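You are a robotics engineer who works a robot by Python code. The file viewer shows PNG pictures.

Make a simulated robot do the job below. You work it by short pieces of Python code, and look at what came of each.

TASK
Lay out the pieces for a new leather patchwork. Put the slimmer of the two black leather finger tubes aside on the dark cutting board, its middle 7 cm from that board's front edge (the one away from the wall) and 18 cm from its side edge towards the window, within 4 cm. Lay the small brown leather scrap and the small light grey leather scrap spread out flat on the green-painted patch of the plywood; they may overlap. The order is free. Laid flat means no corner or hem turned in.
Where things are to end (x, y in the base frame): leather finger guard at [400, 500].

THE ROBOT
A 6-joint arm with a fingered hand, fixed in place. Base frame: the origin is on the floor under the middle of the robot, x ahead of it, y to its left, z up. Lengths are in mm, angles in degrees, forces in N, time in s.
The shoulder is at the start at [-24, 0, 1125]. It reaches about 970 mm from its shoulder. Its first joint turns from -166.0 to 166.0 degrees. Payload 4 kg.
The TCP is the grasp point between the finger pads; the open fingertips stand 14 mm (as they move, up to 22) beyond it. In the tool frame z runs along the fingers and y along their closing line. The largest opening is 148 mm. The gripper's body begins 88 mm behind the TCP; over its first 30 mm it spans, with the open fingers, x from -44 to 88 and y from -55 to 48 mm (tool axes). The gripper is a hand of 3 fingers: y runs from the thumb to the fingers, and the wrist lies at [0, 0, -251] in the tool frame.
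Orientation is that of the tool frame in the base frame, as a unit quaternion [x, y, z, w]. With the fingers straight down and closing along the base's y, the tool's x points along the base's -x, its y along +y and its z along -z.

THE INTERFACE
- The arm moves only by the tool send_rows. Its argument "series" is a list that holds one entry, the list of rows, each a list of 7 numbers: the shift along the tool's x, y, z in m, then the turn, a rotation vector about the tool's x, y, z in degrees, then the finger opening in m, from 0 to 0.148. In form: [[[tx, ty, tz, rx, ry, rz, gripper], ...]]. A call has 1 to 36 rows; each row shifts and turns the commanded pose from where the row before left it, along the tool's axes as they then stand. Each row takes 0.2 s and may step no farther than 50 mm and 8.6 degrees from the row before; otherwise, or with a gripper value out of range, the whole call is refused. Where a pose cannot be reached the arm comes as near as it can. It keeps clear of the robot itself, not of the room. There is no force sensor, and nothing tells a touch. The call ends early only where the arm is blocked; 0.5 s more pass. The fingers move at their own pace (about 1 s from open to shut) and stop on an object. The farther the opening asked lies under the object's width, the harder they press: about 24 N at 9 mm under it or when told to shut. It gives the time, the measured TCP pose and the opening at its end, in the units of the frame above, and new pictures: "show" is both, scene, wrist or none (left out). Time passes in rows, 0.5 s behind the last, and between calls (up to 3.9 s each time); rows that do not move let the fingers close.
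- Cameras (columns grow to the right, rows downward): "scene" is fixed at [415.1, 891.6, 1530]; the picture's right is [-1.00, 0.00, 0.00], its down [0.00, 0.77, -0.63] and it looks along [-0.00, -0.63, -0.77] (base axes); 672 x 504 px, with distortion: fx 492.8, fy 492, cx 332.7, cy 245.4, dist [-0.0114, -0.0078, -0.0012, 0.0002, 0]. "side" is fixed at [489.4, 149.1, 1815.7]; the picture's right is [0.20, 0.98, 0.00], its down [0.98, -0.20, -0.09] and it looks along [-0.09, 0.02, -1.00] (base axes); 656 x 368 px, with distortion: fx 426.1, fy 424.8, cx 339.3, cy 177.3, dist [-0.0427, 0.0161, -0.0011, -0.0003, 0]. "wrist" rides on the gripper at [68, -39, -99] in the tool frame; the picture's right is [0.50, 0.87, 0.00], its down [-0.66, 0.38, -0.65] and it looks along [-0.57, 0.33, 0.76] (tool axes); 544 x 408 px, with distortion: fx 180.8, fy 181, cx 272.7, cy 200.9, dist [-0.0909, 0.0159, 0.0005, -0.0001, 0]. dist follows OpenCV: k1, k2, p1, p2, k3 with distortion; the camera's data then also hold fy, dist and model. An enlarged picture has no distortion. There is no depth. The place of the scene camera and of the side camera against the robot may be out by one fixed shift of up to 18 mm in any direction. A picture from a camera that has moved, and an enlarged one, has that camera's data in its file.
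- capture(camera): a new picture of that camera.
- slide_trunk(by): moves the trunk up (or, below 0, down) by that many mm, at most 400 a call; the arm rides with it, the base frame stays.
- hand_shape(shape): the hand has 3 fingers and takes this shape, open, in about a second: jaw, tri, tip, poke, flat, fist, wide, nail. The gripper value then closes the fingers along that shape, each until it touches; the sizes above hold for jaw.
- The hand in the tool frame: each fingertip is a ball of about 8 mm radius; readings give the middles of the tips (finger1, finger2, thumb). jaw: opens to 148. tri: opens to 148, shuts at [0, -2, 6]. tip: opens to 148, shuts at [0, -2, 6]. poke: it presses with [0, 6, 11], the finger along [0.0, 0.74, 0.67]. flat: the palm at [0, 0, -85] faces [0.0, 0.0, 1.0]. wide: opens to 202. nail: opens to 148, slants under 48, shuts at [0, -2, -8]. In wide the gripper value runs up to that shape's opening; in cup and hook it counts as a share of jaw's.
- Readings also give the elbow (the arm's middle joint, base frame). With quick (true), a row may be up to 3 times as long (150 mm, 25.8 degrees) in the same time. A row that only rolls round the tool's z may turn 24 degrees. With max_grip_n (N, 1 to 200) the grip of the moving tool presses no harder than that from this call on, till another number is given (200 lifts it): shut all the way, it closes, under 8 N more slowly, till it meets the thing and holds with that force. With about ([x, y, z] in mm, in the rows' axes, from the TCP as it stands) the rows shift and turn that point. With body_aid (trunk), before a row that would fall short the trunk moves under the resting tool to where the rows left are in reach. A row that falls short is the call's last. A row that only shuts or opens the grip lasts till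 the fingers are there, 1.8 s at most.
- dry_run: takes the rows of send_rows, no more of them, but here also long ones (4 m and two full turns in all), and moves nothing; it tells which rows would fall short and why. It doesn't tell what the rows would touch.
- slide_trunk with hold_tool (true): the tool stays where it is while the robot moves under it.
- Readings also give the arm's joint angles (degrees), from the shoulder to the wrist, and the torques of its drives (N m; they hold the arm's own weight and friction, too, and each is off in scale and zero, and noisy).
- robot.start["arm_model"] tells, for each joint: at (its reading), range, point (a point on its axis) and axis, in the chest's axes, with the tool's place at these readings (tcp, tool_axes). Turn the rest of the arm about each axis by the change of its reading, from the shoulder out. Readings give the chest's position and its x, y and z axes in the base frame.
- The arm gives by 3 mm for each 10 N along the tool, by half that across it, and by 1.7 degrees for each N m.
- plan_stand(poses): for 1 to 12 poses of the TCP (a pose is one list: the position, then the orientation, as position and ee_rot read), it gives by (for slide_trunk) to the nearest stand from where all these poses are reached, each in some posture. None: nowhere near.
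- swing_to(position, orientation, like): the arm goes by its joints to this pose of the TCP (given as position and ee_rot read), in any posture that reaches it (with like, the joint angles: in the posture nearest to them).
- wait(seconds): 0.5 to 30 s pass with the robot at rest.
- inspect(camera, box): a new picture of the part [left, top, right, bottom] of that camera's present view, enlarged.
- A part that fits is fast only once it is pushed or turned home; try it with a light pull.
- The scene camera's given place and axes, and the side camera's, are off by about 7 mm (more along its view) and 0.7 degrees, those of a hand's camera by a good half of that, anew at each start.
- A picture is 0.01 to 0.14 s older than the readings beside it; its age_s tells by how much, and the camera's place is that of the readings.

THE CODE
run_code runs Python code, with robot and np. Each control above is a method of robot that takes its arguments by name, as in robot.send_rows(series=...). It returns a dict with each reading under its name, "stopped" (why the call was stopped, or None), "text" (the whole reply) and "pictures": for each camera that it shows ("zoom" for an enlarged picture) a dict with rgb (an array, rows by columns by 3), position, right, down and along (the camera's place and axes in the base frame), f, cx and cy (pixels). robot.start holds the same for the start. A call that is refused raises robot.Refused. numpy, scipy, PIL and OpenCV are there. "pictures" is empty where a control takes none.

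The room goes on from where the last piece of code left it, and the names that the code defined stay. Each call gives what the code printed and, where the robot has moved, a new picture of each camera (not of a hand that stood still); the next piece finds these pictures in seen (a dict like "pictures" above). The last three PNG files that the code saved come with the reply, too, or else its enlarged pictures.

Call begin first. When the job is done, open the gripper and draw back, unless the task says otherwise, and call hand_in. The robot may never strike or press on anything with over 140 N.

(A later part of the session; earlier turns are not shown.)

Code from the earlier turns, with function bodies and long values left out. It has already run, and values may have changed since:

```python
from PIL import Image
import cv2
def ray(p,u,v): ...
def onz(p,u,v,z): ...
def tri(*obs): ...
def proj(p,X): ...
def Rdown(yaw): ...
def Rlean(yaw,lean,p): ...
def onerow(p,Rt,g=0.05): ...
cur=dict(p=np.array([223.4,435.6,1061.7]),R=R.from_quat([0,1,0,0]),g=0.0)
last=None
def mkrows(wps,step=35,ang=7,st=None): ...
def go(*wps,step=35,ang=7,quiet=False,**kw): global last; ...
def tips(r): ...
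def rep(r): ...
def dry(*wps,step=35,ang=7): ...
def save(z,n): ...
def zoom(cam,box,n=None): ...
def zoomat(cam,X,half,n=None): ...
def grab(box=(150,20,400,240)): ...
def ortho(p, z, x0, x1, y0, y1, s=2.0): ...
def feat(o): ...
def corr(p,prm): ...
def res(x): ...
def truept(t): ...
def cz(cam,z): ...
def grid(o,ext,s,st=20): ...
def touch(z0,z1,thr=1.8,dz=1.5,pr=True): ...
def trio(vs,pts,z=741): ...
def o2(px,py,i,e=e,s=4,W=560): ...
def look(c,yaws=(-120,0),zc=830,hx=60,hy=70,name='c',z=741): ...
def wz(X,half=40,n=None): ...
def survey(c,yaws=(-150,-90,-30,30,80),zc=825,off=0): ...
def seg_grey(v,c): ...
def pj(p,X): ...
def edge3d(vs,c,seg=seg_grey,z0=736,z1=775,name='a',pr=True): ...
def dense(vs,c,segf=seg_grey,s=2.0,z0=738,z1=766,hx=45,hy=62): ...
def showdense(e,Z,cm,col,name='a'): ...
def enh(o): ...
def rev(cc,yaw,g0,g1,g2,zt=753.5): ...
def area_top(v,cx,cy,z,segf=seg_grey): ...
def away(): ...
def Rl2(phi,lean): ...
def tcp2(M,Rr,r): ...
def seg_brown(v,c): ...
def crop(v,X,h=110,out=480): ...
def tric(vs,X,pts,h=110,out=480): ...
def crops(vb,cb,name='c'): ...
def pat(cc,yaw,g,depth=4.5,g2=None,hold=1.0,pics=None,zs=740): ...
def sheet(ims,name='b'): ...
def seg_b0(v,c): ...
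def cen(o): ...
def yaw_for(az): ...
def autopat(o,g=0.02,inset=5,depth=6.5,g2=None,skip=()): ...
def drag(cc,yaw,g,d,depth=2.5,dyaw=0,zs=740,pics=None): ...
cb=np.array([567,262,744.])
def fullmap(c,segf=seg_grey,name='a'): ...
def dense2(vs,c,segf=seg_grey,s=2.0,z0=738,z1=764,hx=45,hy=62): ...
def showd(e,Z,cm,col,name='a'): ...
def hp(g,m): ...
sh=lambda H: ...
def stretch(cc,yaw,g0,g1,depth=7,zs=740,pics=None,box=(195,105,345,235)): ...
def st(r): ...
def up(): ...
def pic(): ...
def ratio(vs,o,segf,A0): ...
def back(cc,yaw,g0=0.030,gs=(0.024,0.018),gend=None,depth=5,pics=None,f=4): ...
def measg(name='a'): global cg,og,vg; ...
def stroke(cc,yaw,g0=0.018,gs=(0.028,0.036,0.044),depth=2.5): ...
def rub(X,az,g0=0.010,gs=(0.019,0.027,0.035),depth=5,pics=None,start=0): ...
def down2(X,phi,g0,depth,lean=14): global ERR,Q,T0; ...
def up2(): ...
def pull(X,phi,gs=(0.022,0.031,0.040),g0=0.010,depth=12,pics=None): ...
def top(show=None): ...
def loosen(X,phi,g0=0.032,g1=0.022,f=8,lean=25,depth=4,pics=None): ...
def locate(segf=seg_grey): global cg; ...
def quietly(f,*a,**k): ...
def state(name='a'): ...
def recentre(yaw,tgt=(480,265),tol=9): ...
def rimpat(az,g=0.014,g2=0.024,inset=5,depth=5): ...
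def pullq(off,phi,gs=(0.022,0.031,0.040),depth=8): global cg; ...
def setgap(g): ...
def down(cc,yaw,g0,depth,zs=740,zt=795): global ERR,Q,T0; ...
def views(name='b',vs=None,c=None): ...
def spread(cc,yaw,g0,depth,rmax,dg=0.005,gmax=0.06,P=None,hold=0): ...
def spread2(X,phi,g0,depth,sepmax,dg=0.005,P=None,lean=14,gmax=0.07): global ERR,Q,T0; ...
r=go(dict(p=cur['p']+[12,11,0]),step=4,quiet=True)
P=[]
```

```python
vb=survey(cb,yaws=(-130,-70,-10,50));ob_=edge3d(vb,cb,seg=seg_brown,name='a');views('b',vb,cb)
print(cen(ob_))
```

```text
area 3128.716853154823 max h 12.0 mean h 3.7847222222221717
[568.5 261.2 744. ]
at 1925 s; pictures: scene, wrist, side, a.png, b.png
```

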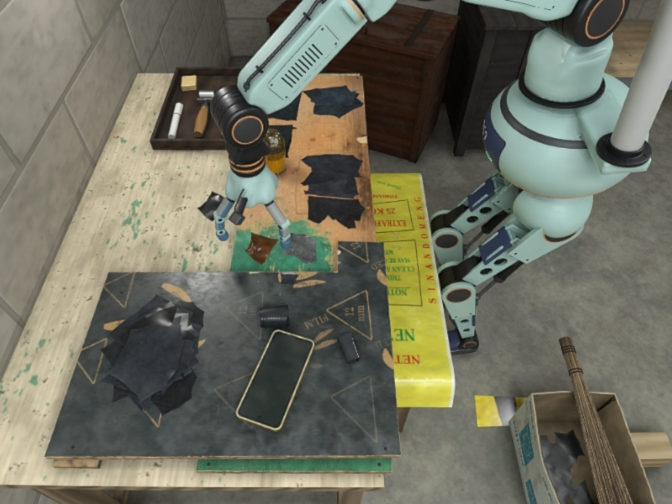

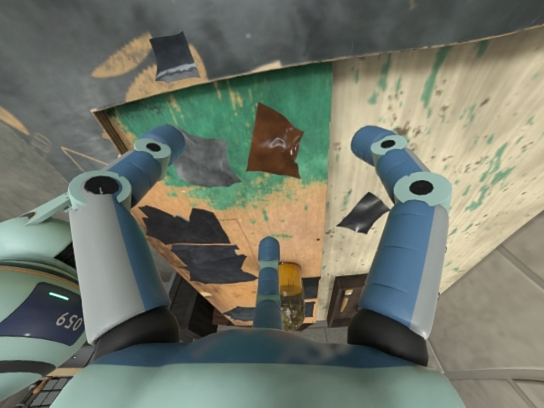

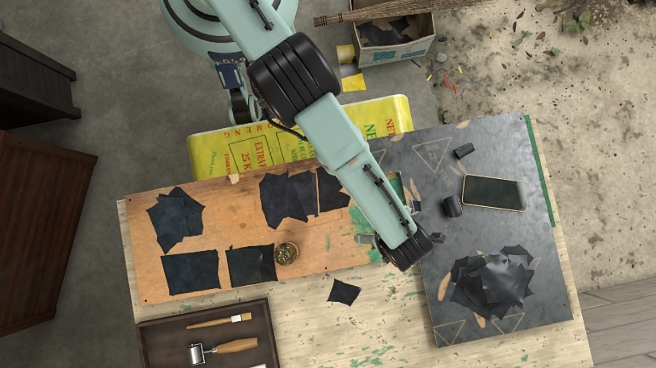

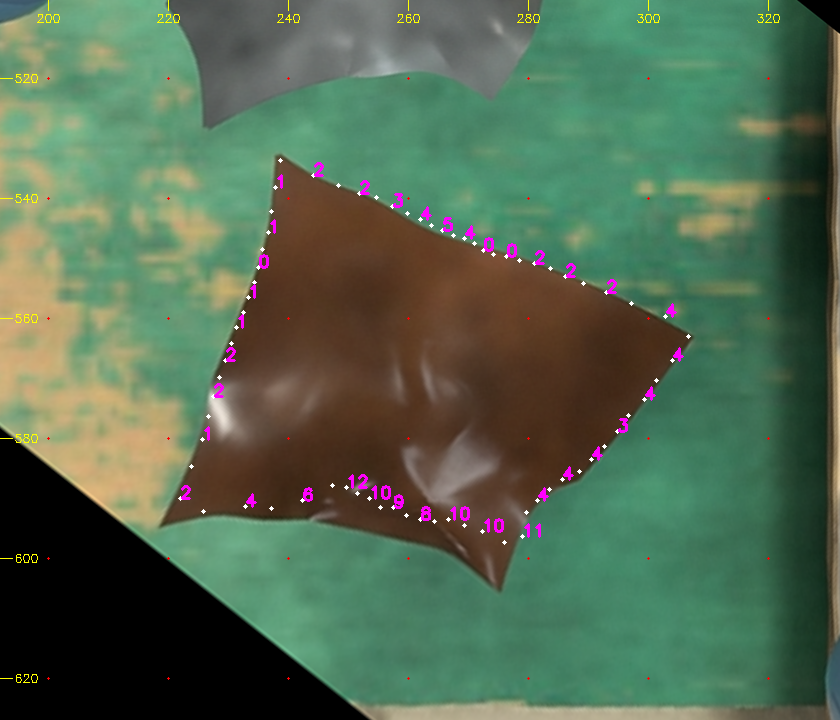

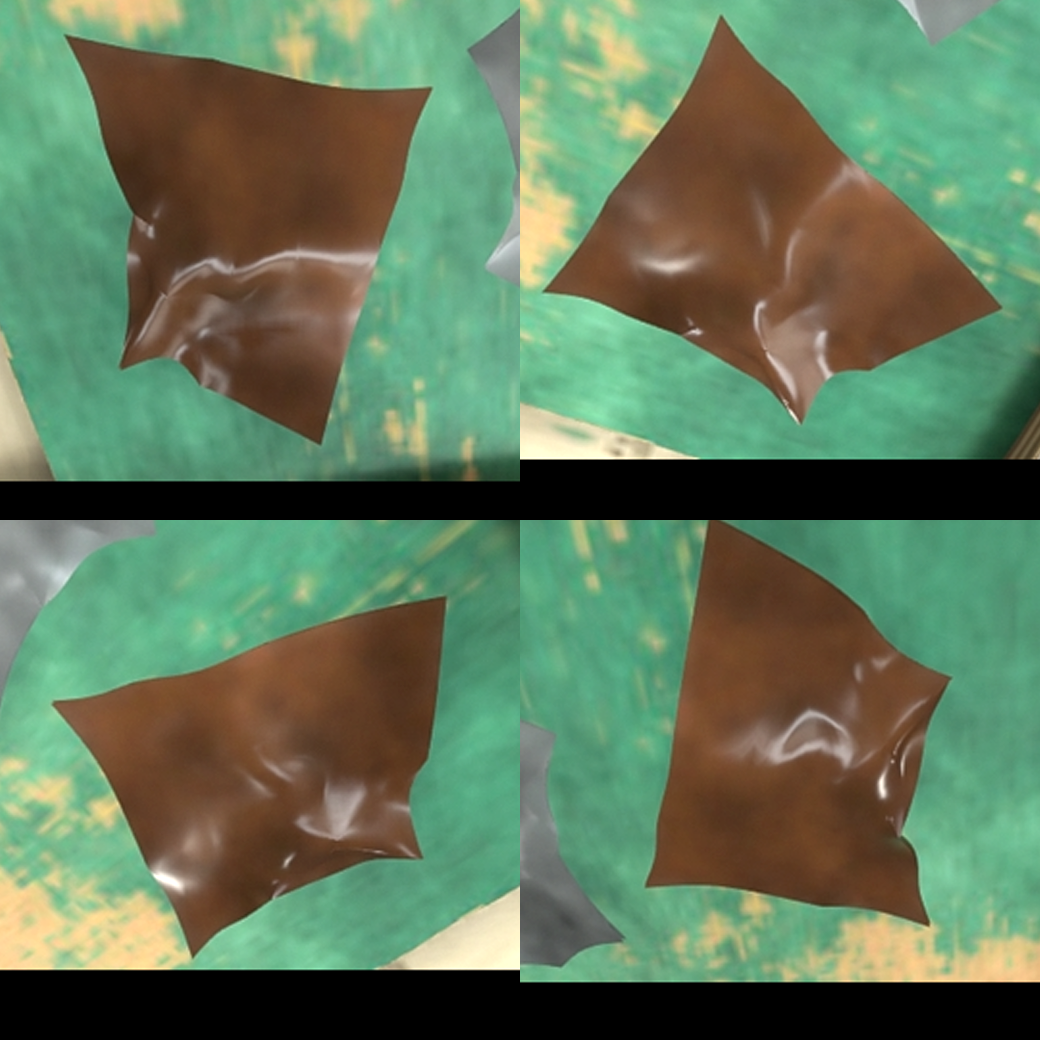

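```python
def stateb(name='a'):
    global vb,ob_,cb
    d=top()
    vb=survey(cb,yaws=(-130,-70,-10,50));ob_=edge3d(vb,cb,seg=seg_brown,name=name);cb=cen(ob_);cb[2]=744;print(cb)
P=[]
spread((571,262),-25,0.014,8,19.5,P=P,hold=2,dg=0.005)
sheet(P,'c');stateb('a');views('b',vb,cb)
```

```text
air r [15.  15.4 15. ] g 0.014 gap 15.5 F~13 r [15.  15.3 15. ] z [749.  749.  749.4]
g 0.019 gap 19.6 F~11 r [16.3 15.7 15.3] z [751.1 751.1 750.7]
g 0.024 gap 25.6 F~10 r [17.  17.4 16.7] z [750.1 750.5 750.7]
g 0.029 gap 31.4 F~14 r [22.3 23.6 22.9] z [751.  749.3 750. ]
  TOP grey 4245 (0.835) brown 3193 (0.886)
area 3101.142955043353 max h 12.5 mean h 5.652777777777828
[567.2 260.4 744. ]
at 1951 s; pictures: scene, wrist, side, c.png, a.png, b.png
```

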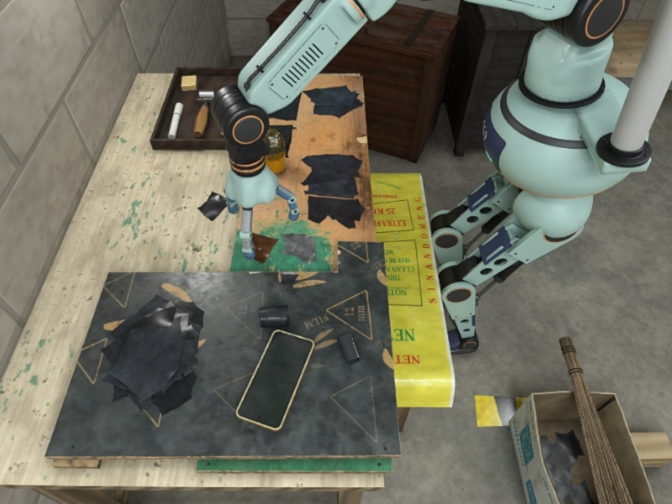

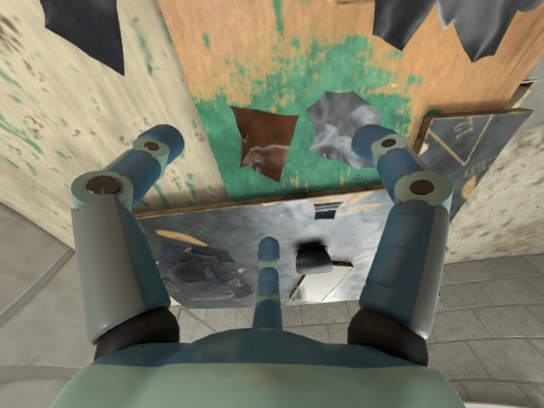

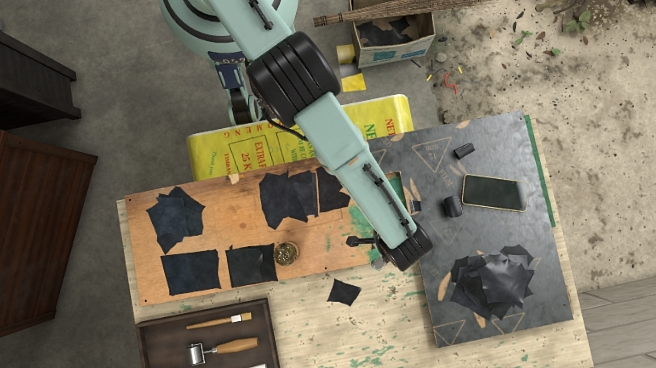

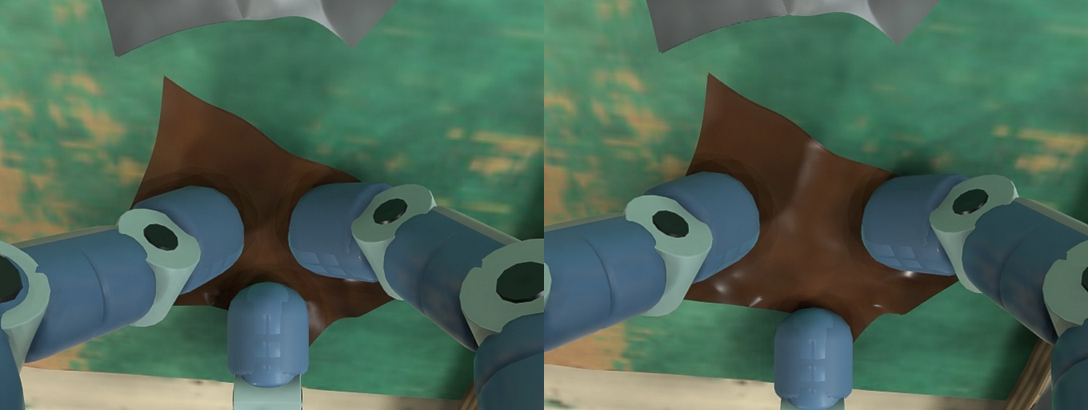

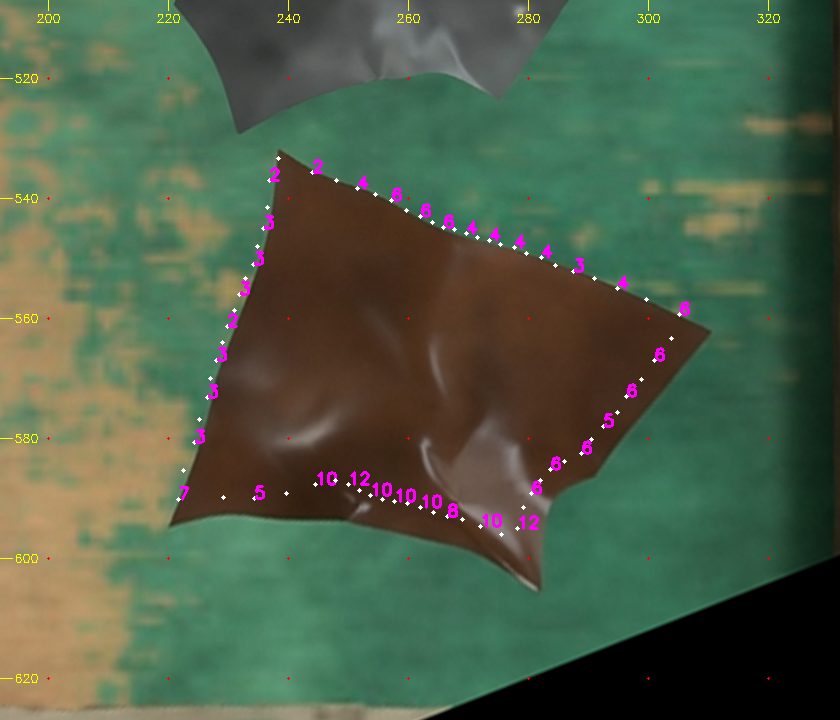

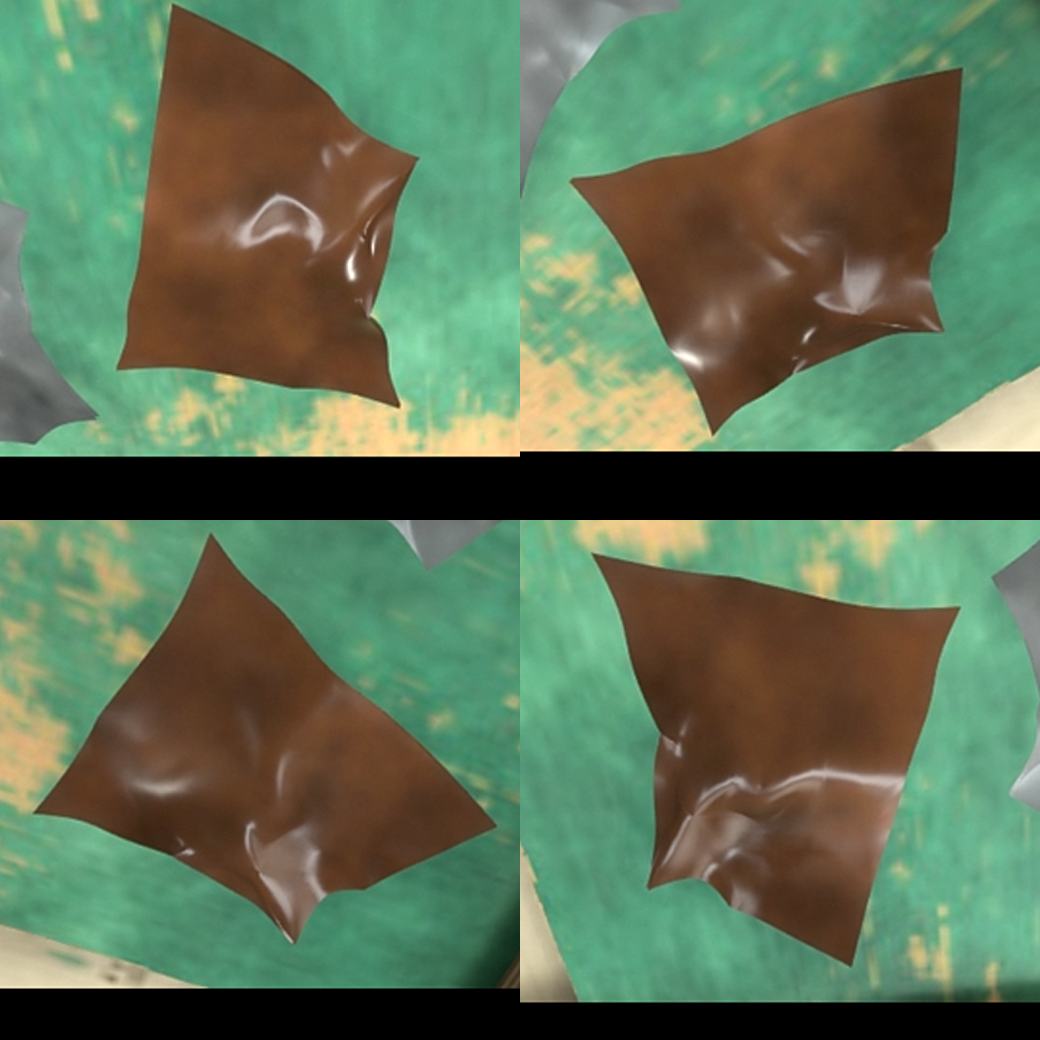

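```python
P=[]
spread((569,258),-56,0.020,10,23,P=P,hold=2,dg=0.005)
sheet(P,'c');stateb('a');views('b',vb,cb)
```

```text
air r [18.5 16.9 17.8] g 0.02 gap 21.1 F~18 r [18.5 16.9 17.8] z [750.2 750.3 750.1]
g 0.025 gap 26.3 F~17 r [17.6 17.6 18.7] z [749.1 748.8 749.2]
g 0.030000000000000002 gap 31.0 F~16 r [19.3 20.7 20.3] z [749.7 749.4 750. ]
g 0.035 gap 34.9 F~18 r [24.3 24.4 24.2] z [749.6 749.9 749.3]
  TOP grey 4245 (0.835) brown 3189 (0.885)
area 3169.46216288954 max h 14.0 mean h 4.048611111111086
[560.7 261.3 744. ]
at 1978 s; pictures: scene, wrist, side, c.png, a.png, b.png
```

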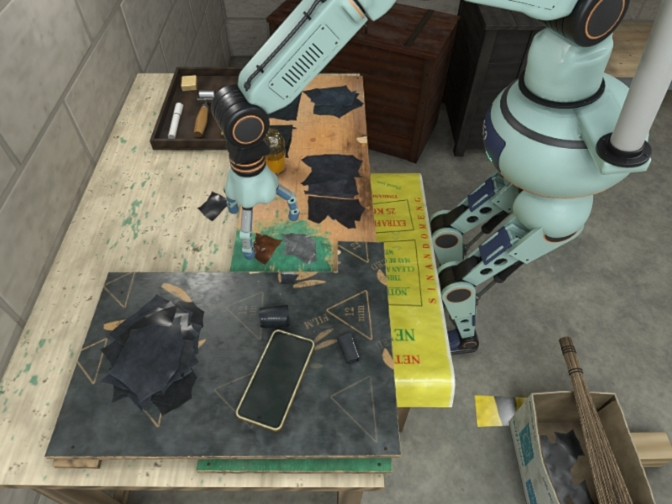

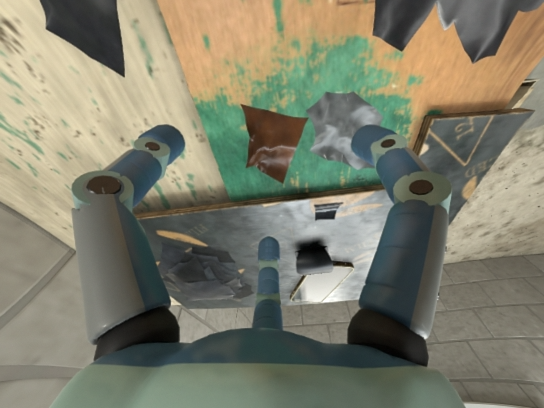

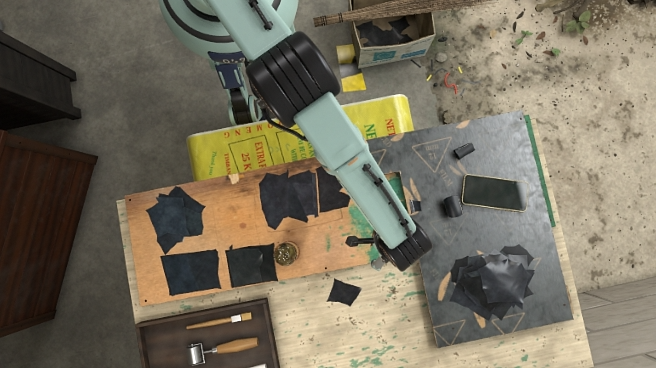

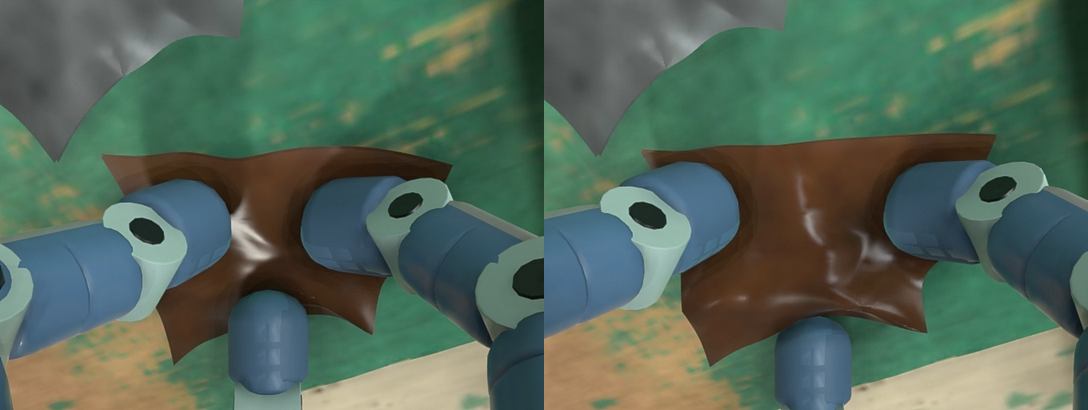

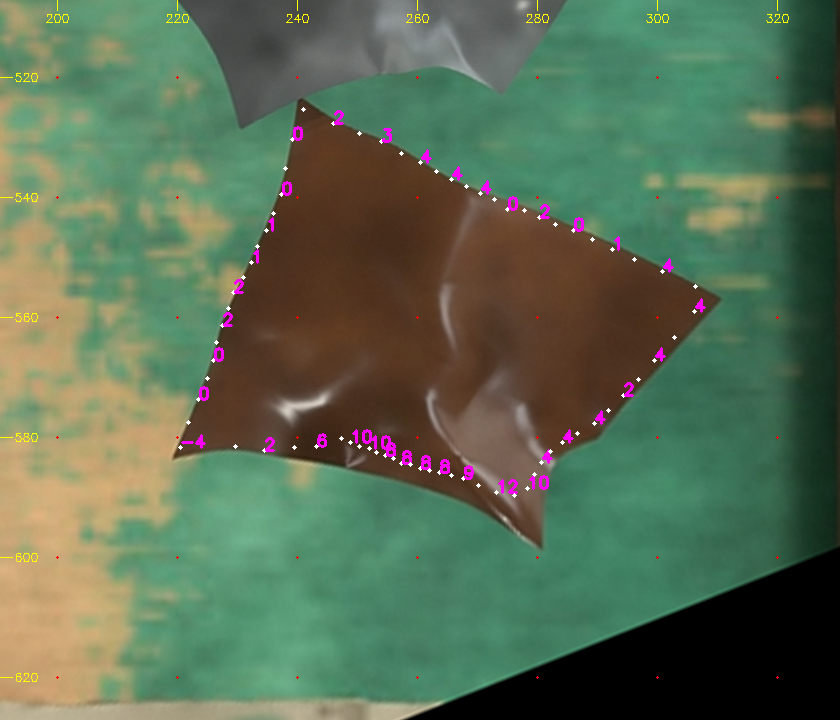

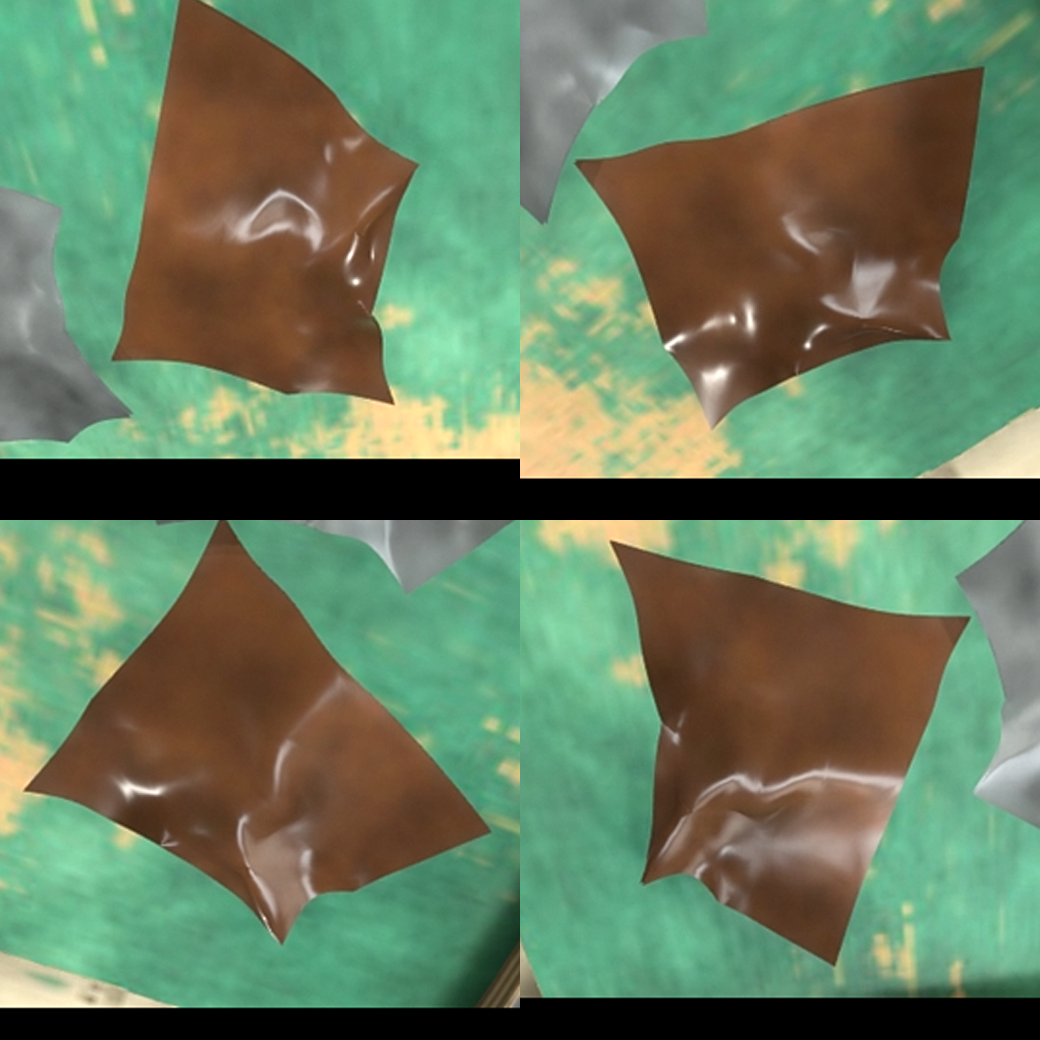

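```python
P=[]
down((560,262),-56,0.016,3)
r=go(dict(p=cur['p']+[9,3,0]),step=3,quiet=True);st(r);P.append(pic());up()
spread((572,265),-8,0.014,14,20.5,P=P,hold=2,dg=0.005)
cb=np.array([569,264,744.])
sheet(P,'c');stateb('a');views('b',vb,cb)
```

```text
air r [16.  15.9 15.6] g 0.016 gap 15.8 F~5 r [16.  15.9 15.6] z [749.7 749.3 748.7]
g 0.016 gap 16.8 F~4 r [15.9 15.9 15.6] z [750.2 749.5 748.9]
air r [14.5 15.5 15.1] g 0.014 gap 14.4 F~26 r [14.5 13.9 15.1] z [749.1 748.8 749.3]
g 0.019 gap 19.9 F~25 r [16.2 14.7 16.3] z [748.5 748.5 748.5]
g 0.024 gap 23.9 F~22 r [16.4 15.5 15.8] z [748.8 748.5 749.4]
g 0.029 gap 29.2 F~23 r [17.5 18.4 18.8] z [748.9 749.4 748.5]
g 0.034 gap 34.0 F~24 r [19.3 20.  22.7] z [749.3 749.7 749.9]
  TOP grey 4244 (0.835) brown 3225 (0.895)
area 3130.2638675905764 max h 18.5 mean h 4.340277777777828
[571.7 262.9 744. ]
at 2015 s; pictures: scene, wrist, side, c.png, a.png, b.png
```

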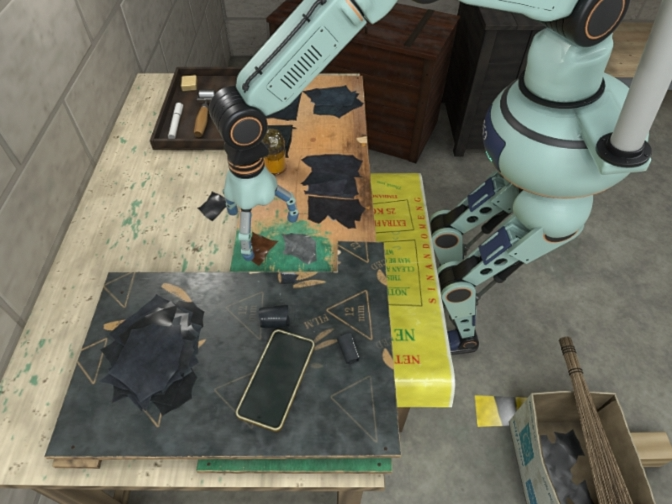

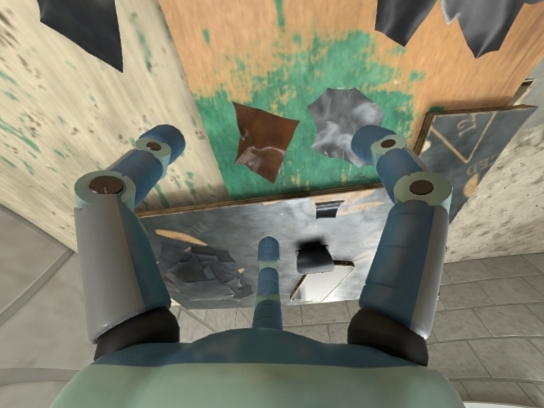

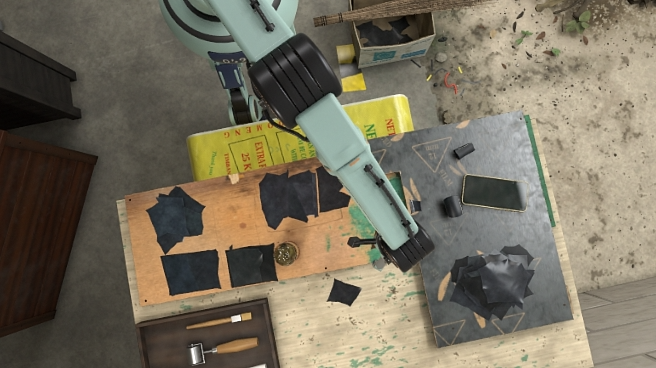

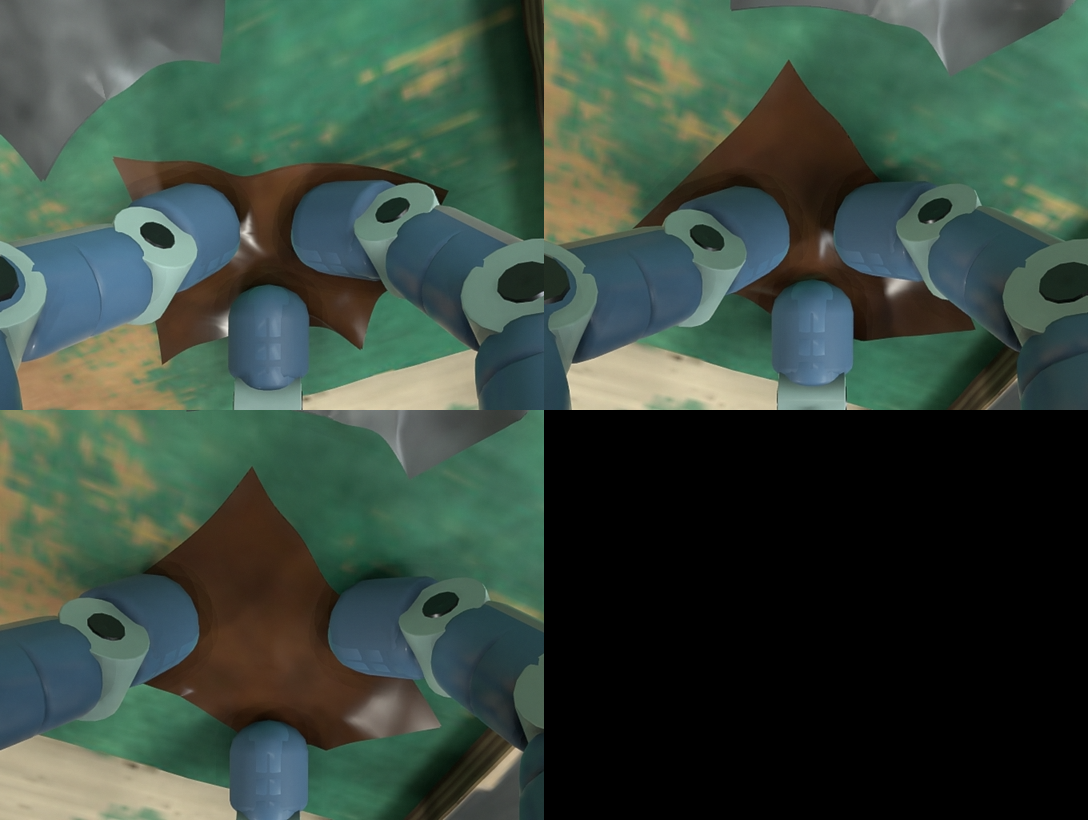

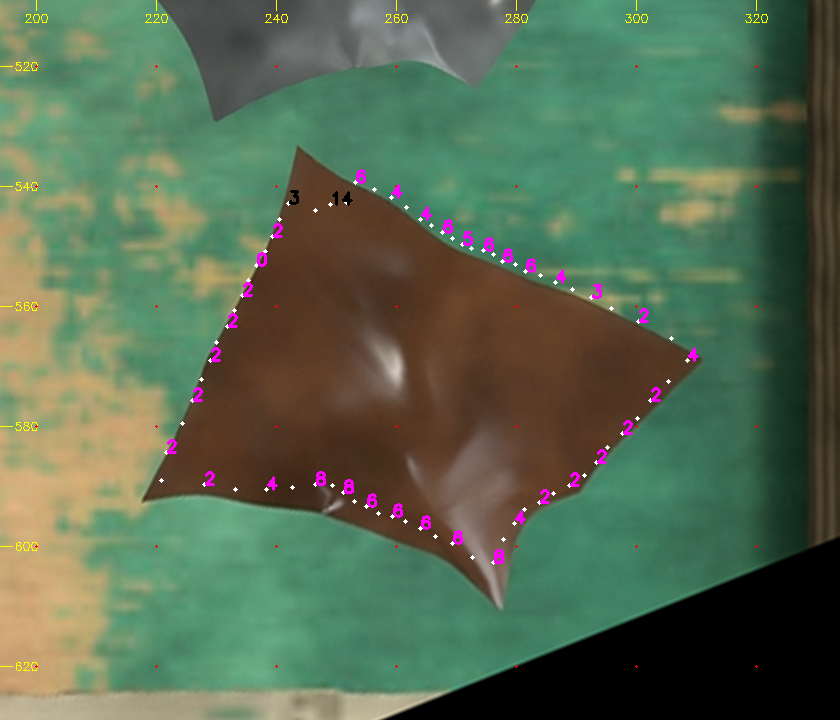

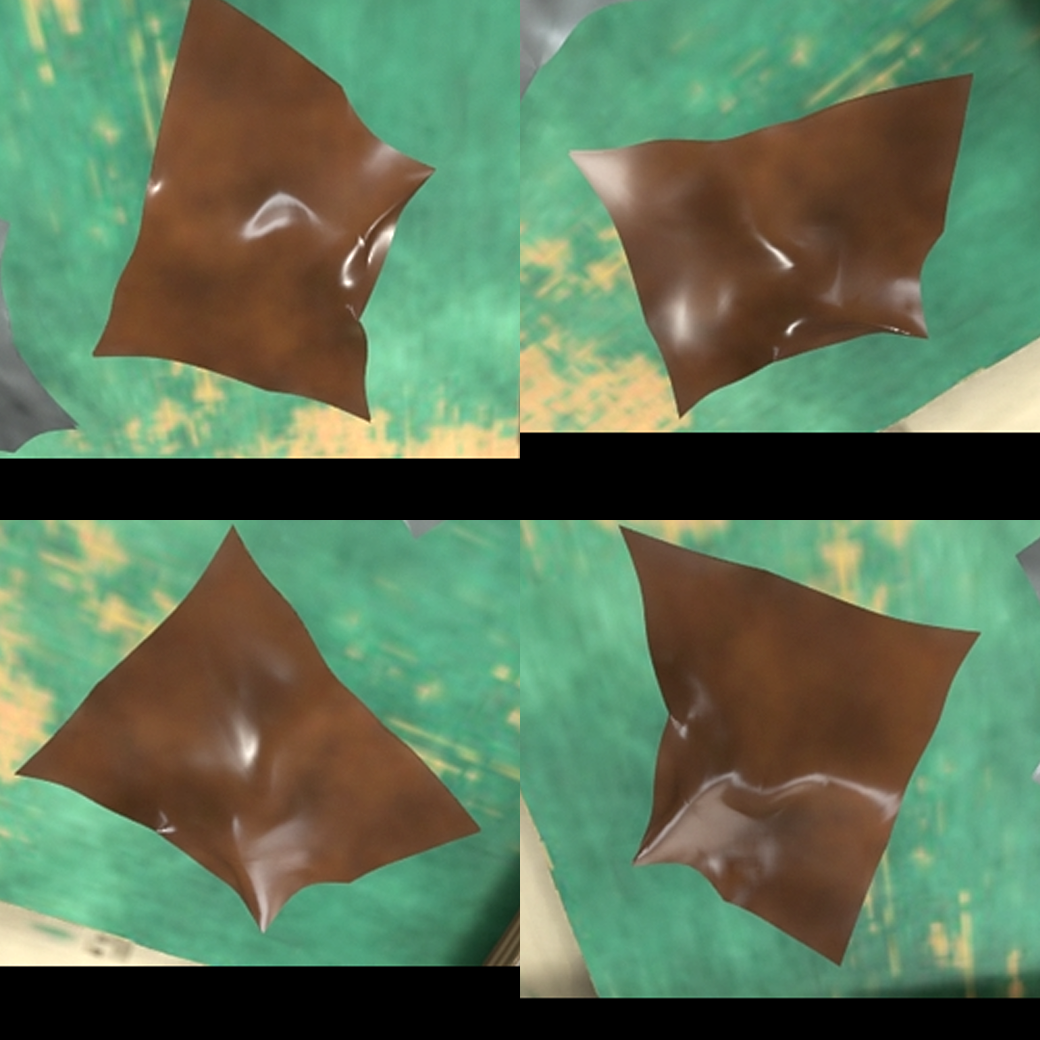

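```python
def uncrop(v,X,px,h=135,out=520):
    u,w=proj(v,X)[0];return np.array([u+(px[0]-out/2)*2*h/out,w+(px[1]-out/2)*2*h/out])
pts_=[(94,355),(570-520,152),(233,526-520),(980-520,633-520)]
A_=np.zeros((3,3));b_=np.zeros(3)
for v,px in zip(vb,pts_):
    u,w=uncrop(v,cb+[0,0,5],px);d_=np.array(v['along'])+np.array(v['right'])*(u-v['cx'])/v['f']+np.array(v['down'])*(w-v['cy'])/v['f'];d_/=np.linalg.norm(d_)
    Mq=np.eye(3)-np.outer(d_,d_);A_+=Mq;b_+=Mq@np.array(v['position'])
print('near corner',np.linalg.solve(A_,b_))
go(dict(p=(cur['p'][0],cur['p'][1],900),g=0.148),step=25,quiet=True,max_grip_n=200)
go(dict(p=(450,300,980),R=Rdown(-40)),step=35,ang=8,quiet=True)
r=go(dict(p=(260,400,1000)),step=35)
robot.wait(seconds=3)
zs_=zoom('scene',(215,205,385,385));Image.fromarray(zs_['rgb']).save('a.png')
zd_=zoom('side',(330,130,540,290));Image.fromarray(zd_['rgb']).save('b.png')
```

```text
near corner [532.8 243.7 743.1]
pos [253.6 395.4 992.3] err [-6.4 -4.6 -7.7] rerr [-0.2 -0.3  1.2] gap 147.8 tq [-0.24, -15.22, -0.2, -6.18, 0.18, 0.3, 0.12]
at 2024 s; pictures: scene, wrist, side, a.png, b.png
```

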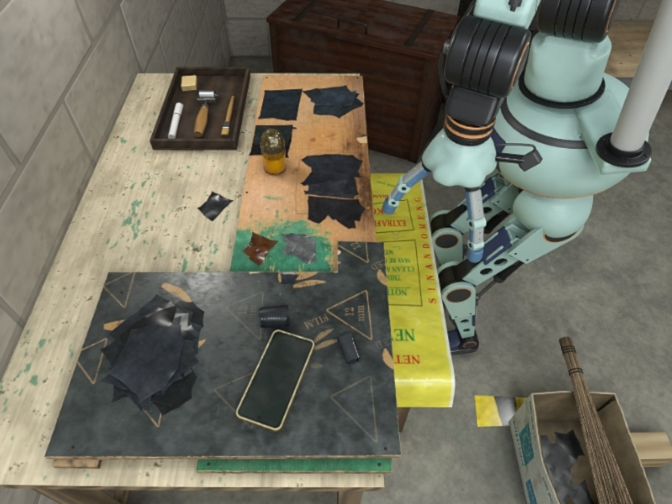

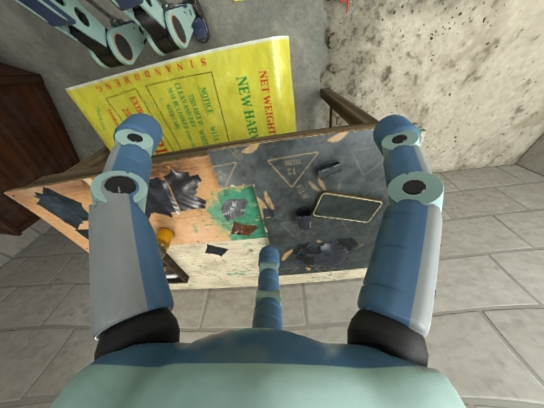

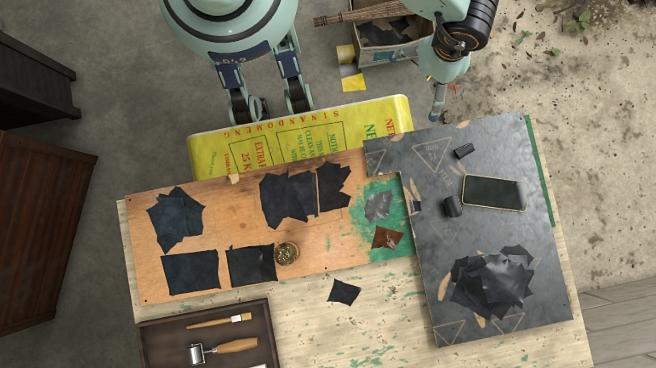

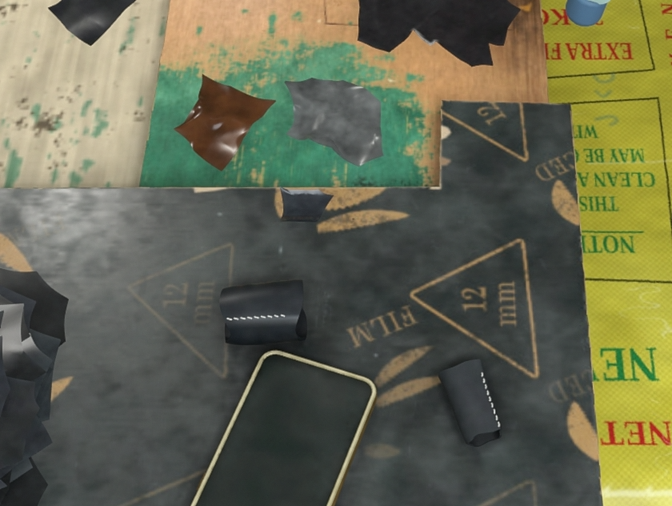

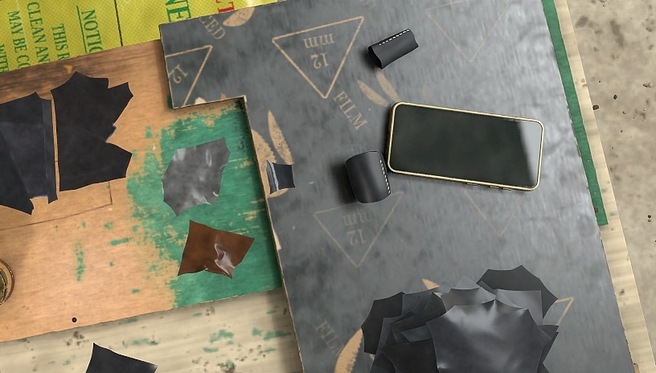

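```python
s0=robot.start['pictures']
sc=robot.capture(camera='scene')['pictures']['scene'];sd=robot.capture(camera='side')['pictures']['side']
a=np.hstack([s0['scene']['rgb'],sc['rgb']]);Image.fromarray(a).save('a.png')
b=np.vstack([s0['side']['rgb'],sd['rgb']]);Image.fromarray(cv2.resize(b,None,fx=1.5,fy=1.5,interpolation=cv2.INTER_CUBIC)).save('b.png')
df=np.abs(cv2.GaussianBlur(s0['scene']['rgb'],(3,3),0).astype(int)-cv2.GaussianBlur(sc['rgb'],(3,3),0).astype(int)).max(2)
Image.fromarray(np.clip(df*4,0,255).astype(np.uint8)).save('c.png')
print(last['text'][:600])
```

```text
clock: 2020.8
position: [253.6, 395.4, 992.3]
ee_rot: [0.332, 0.943, -0.001, 0.003]
finger_gap: 147.8
shape: tip
fingertips: [[71.4, 41.4, 5.8], [-70.9, 41.2, 6.5], [0.7, -81.8, 5.9]]
joint angles: [-56.8, 21.6, 0.0, 105.0, -8.9, 49.5, 11.2]
joint torques: [-0.24, -15.22, -0.2, -6.18, 0.18, 0.3, 0.12]
elbow: [114.2, 142.9, 1438.4]
joints allow a turn about the tool's z of: [160.0, -180.0]
trunk travel left (down, up): [-271.0, 46.0]
chest position: [-55.4, -0.5, 1127.3]
chest axes: [[0.9908, 0.0, -0.1351], [0.0, 1.0, -0.0001], [0.1351, 0.0001, 0.9908]]
at 2024 s; pictures: a.png, b.png, c.png
```

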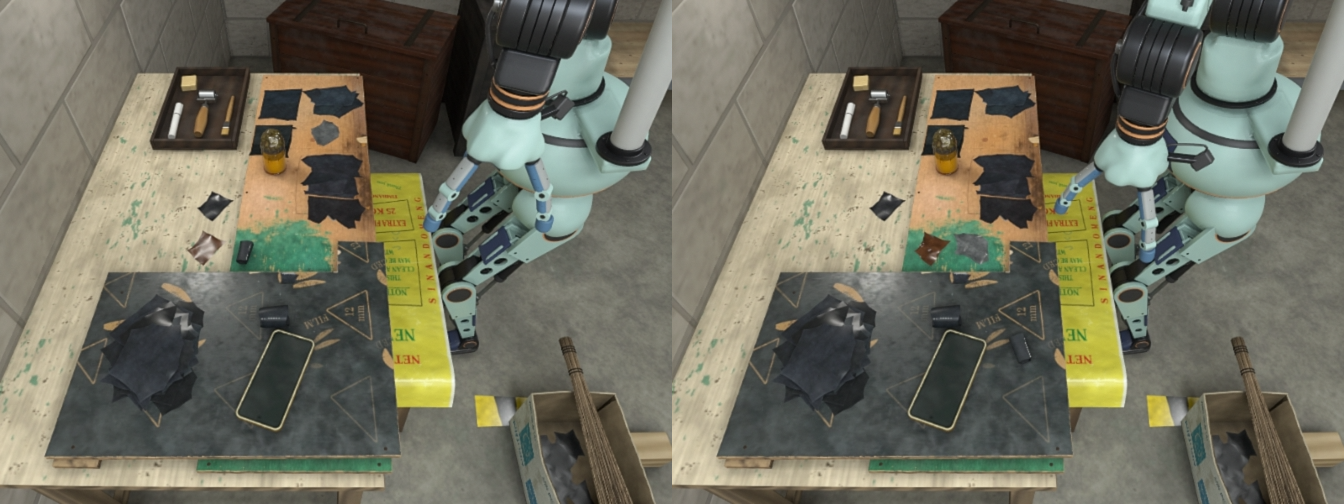

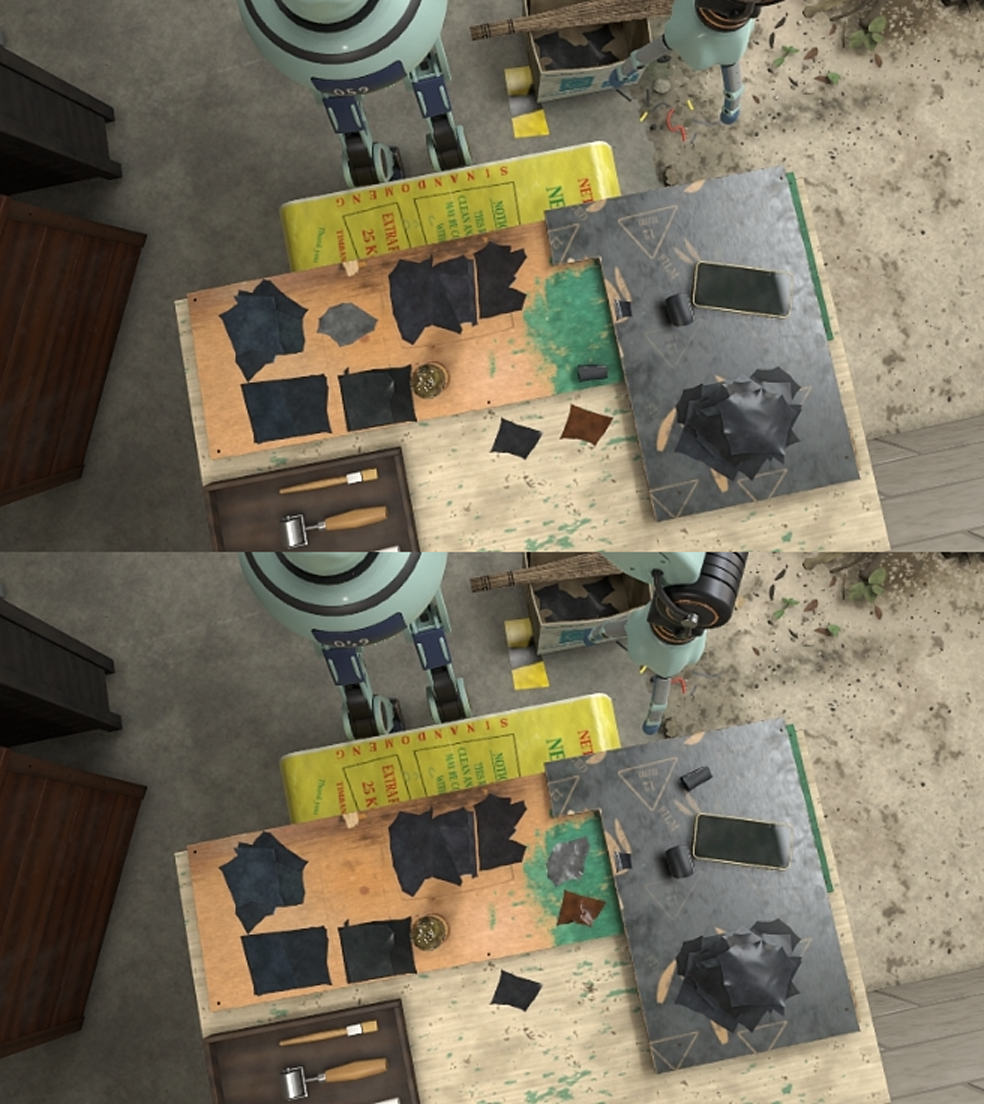

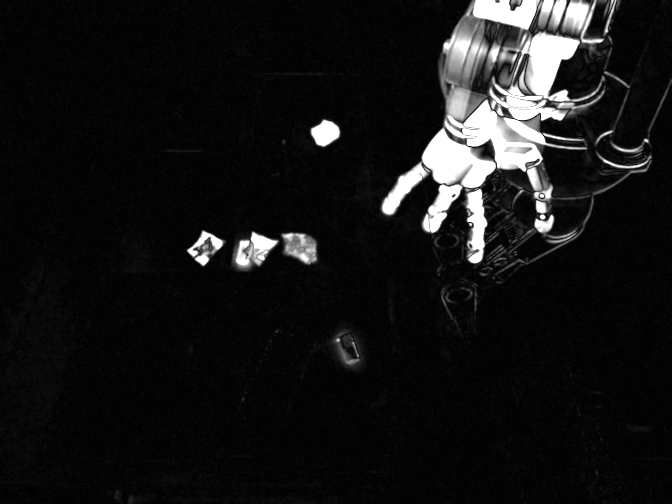

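Request:
hand_in()

```text
Handed in.
```

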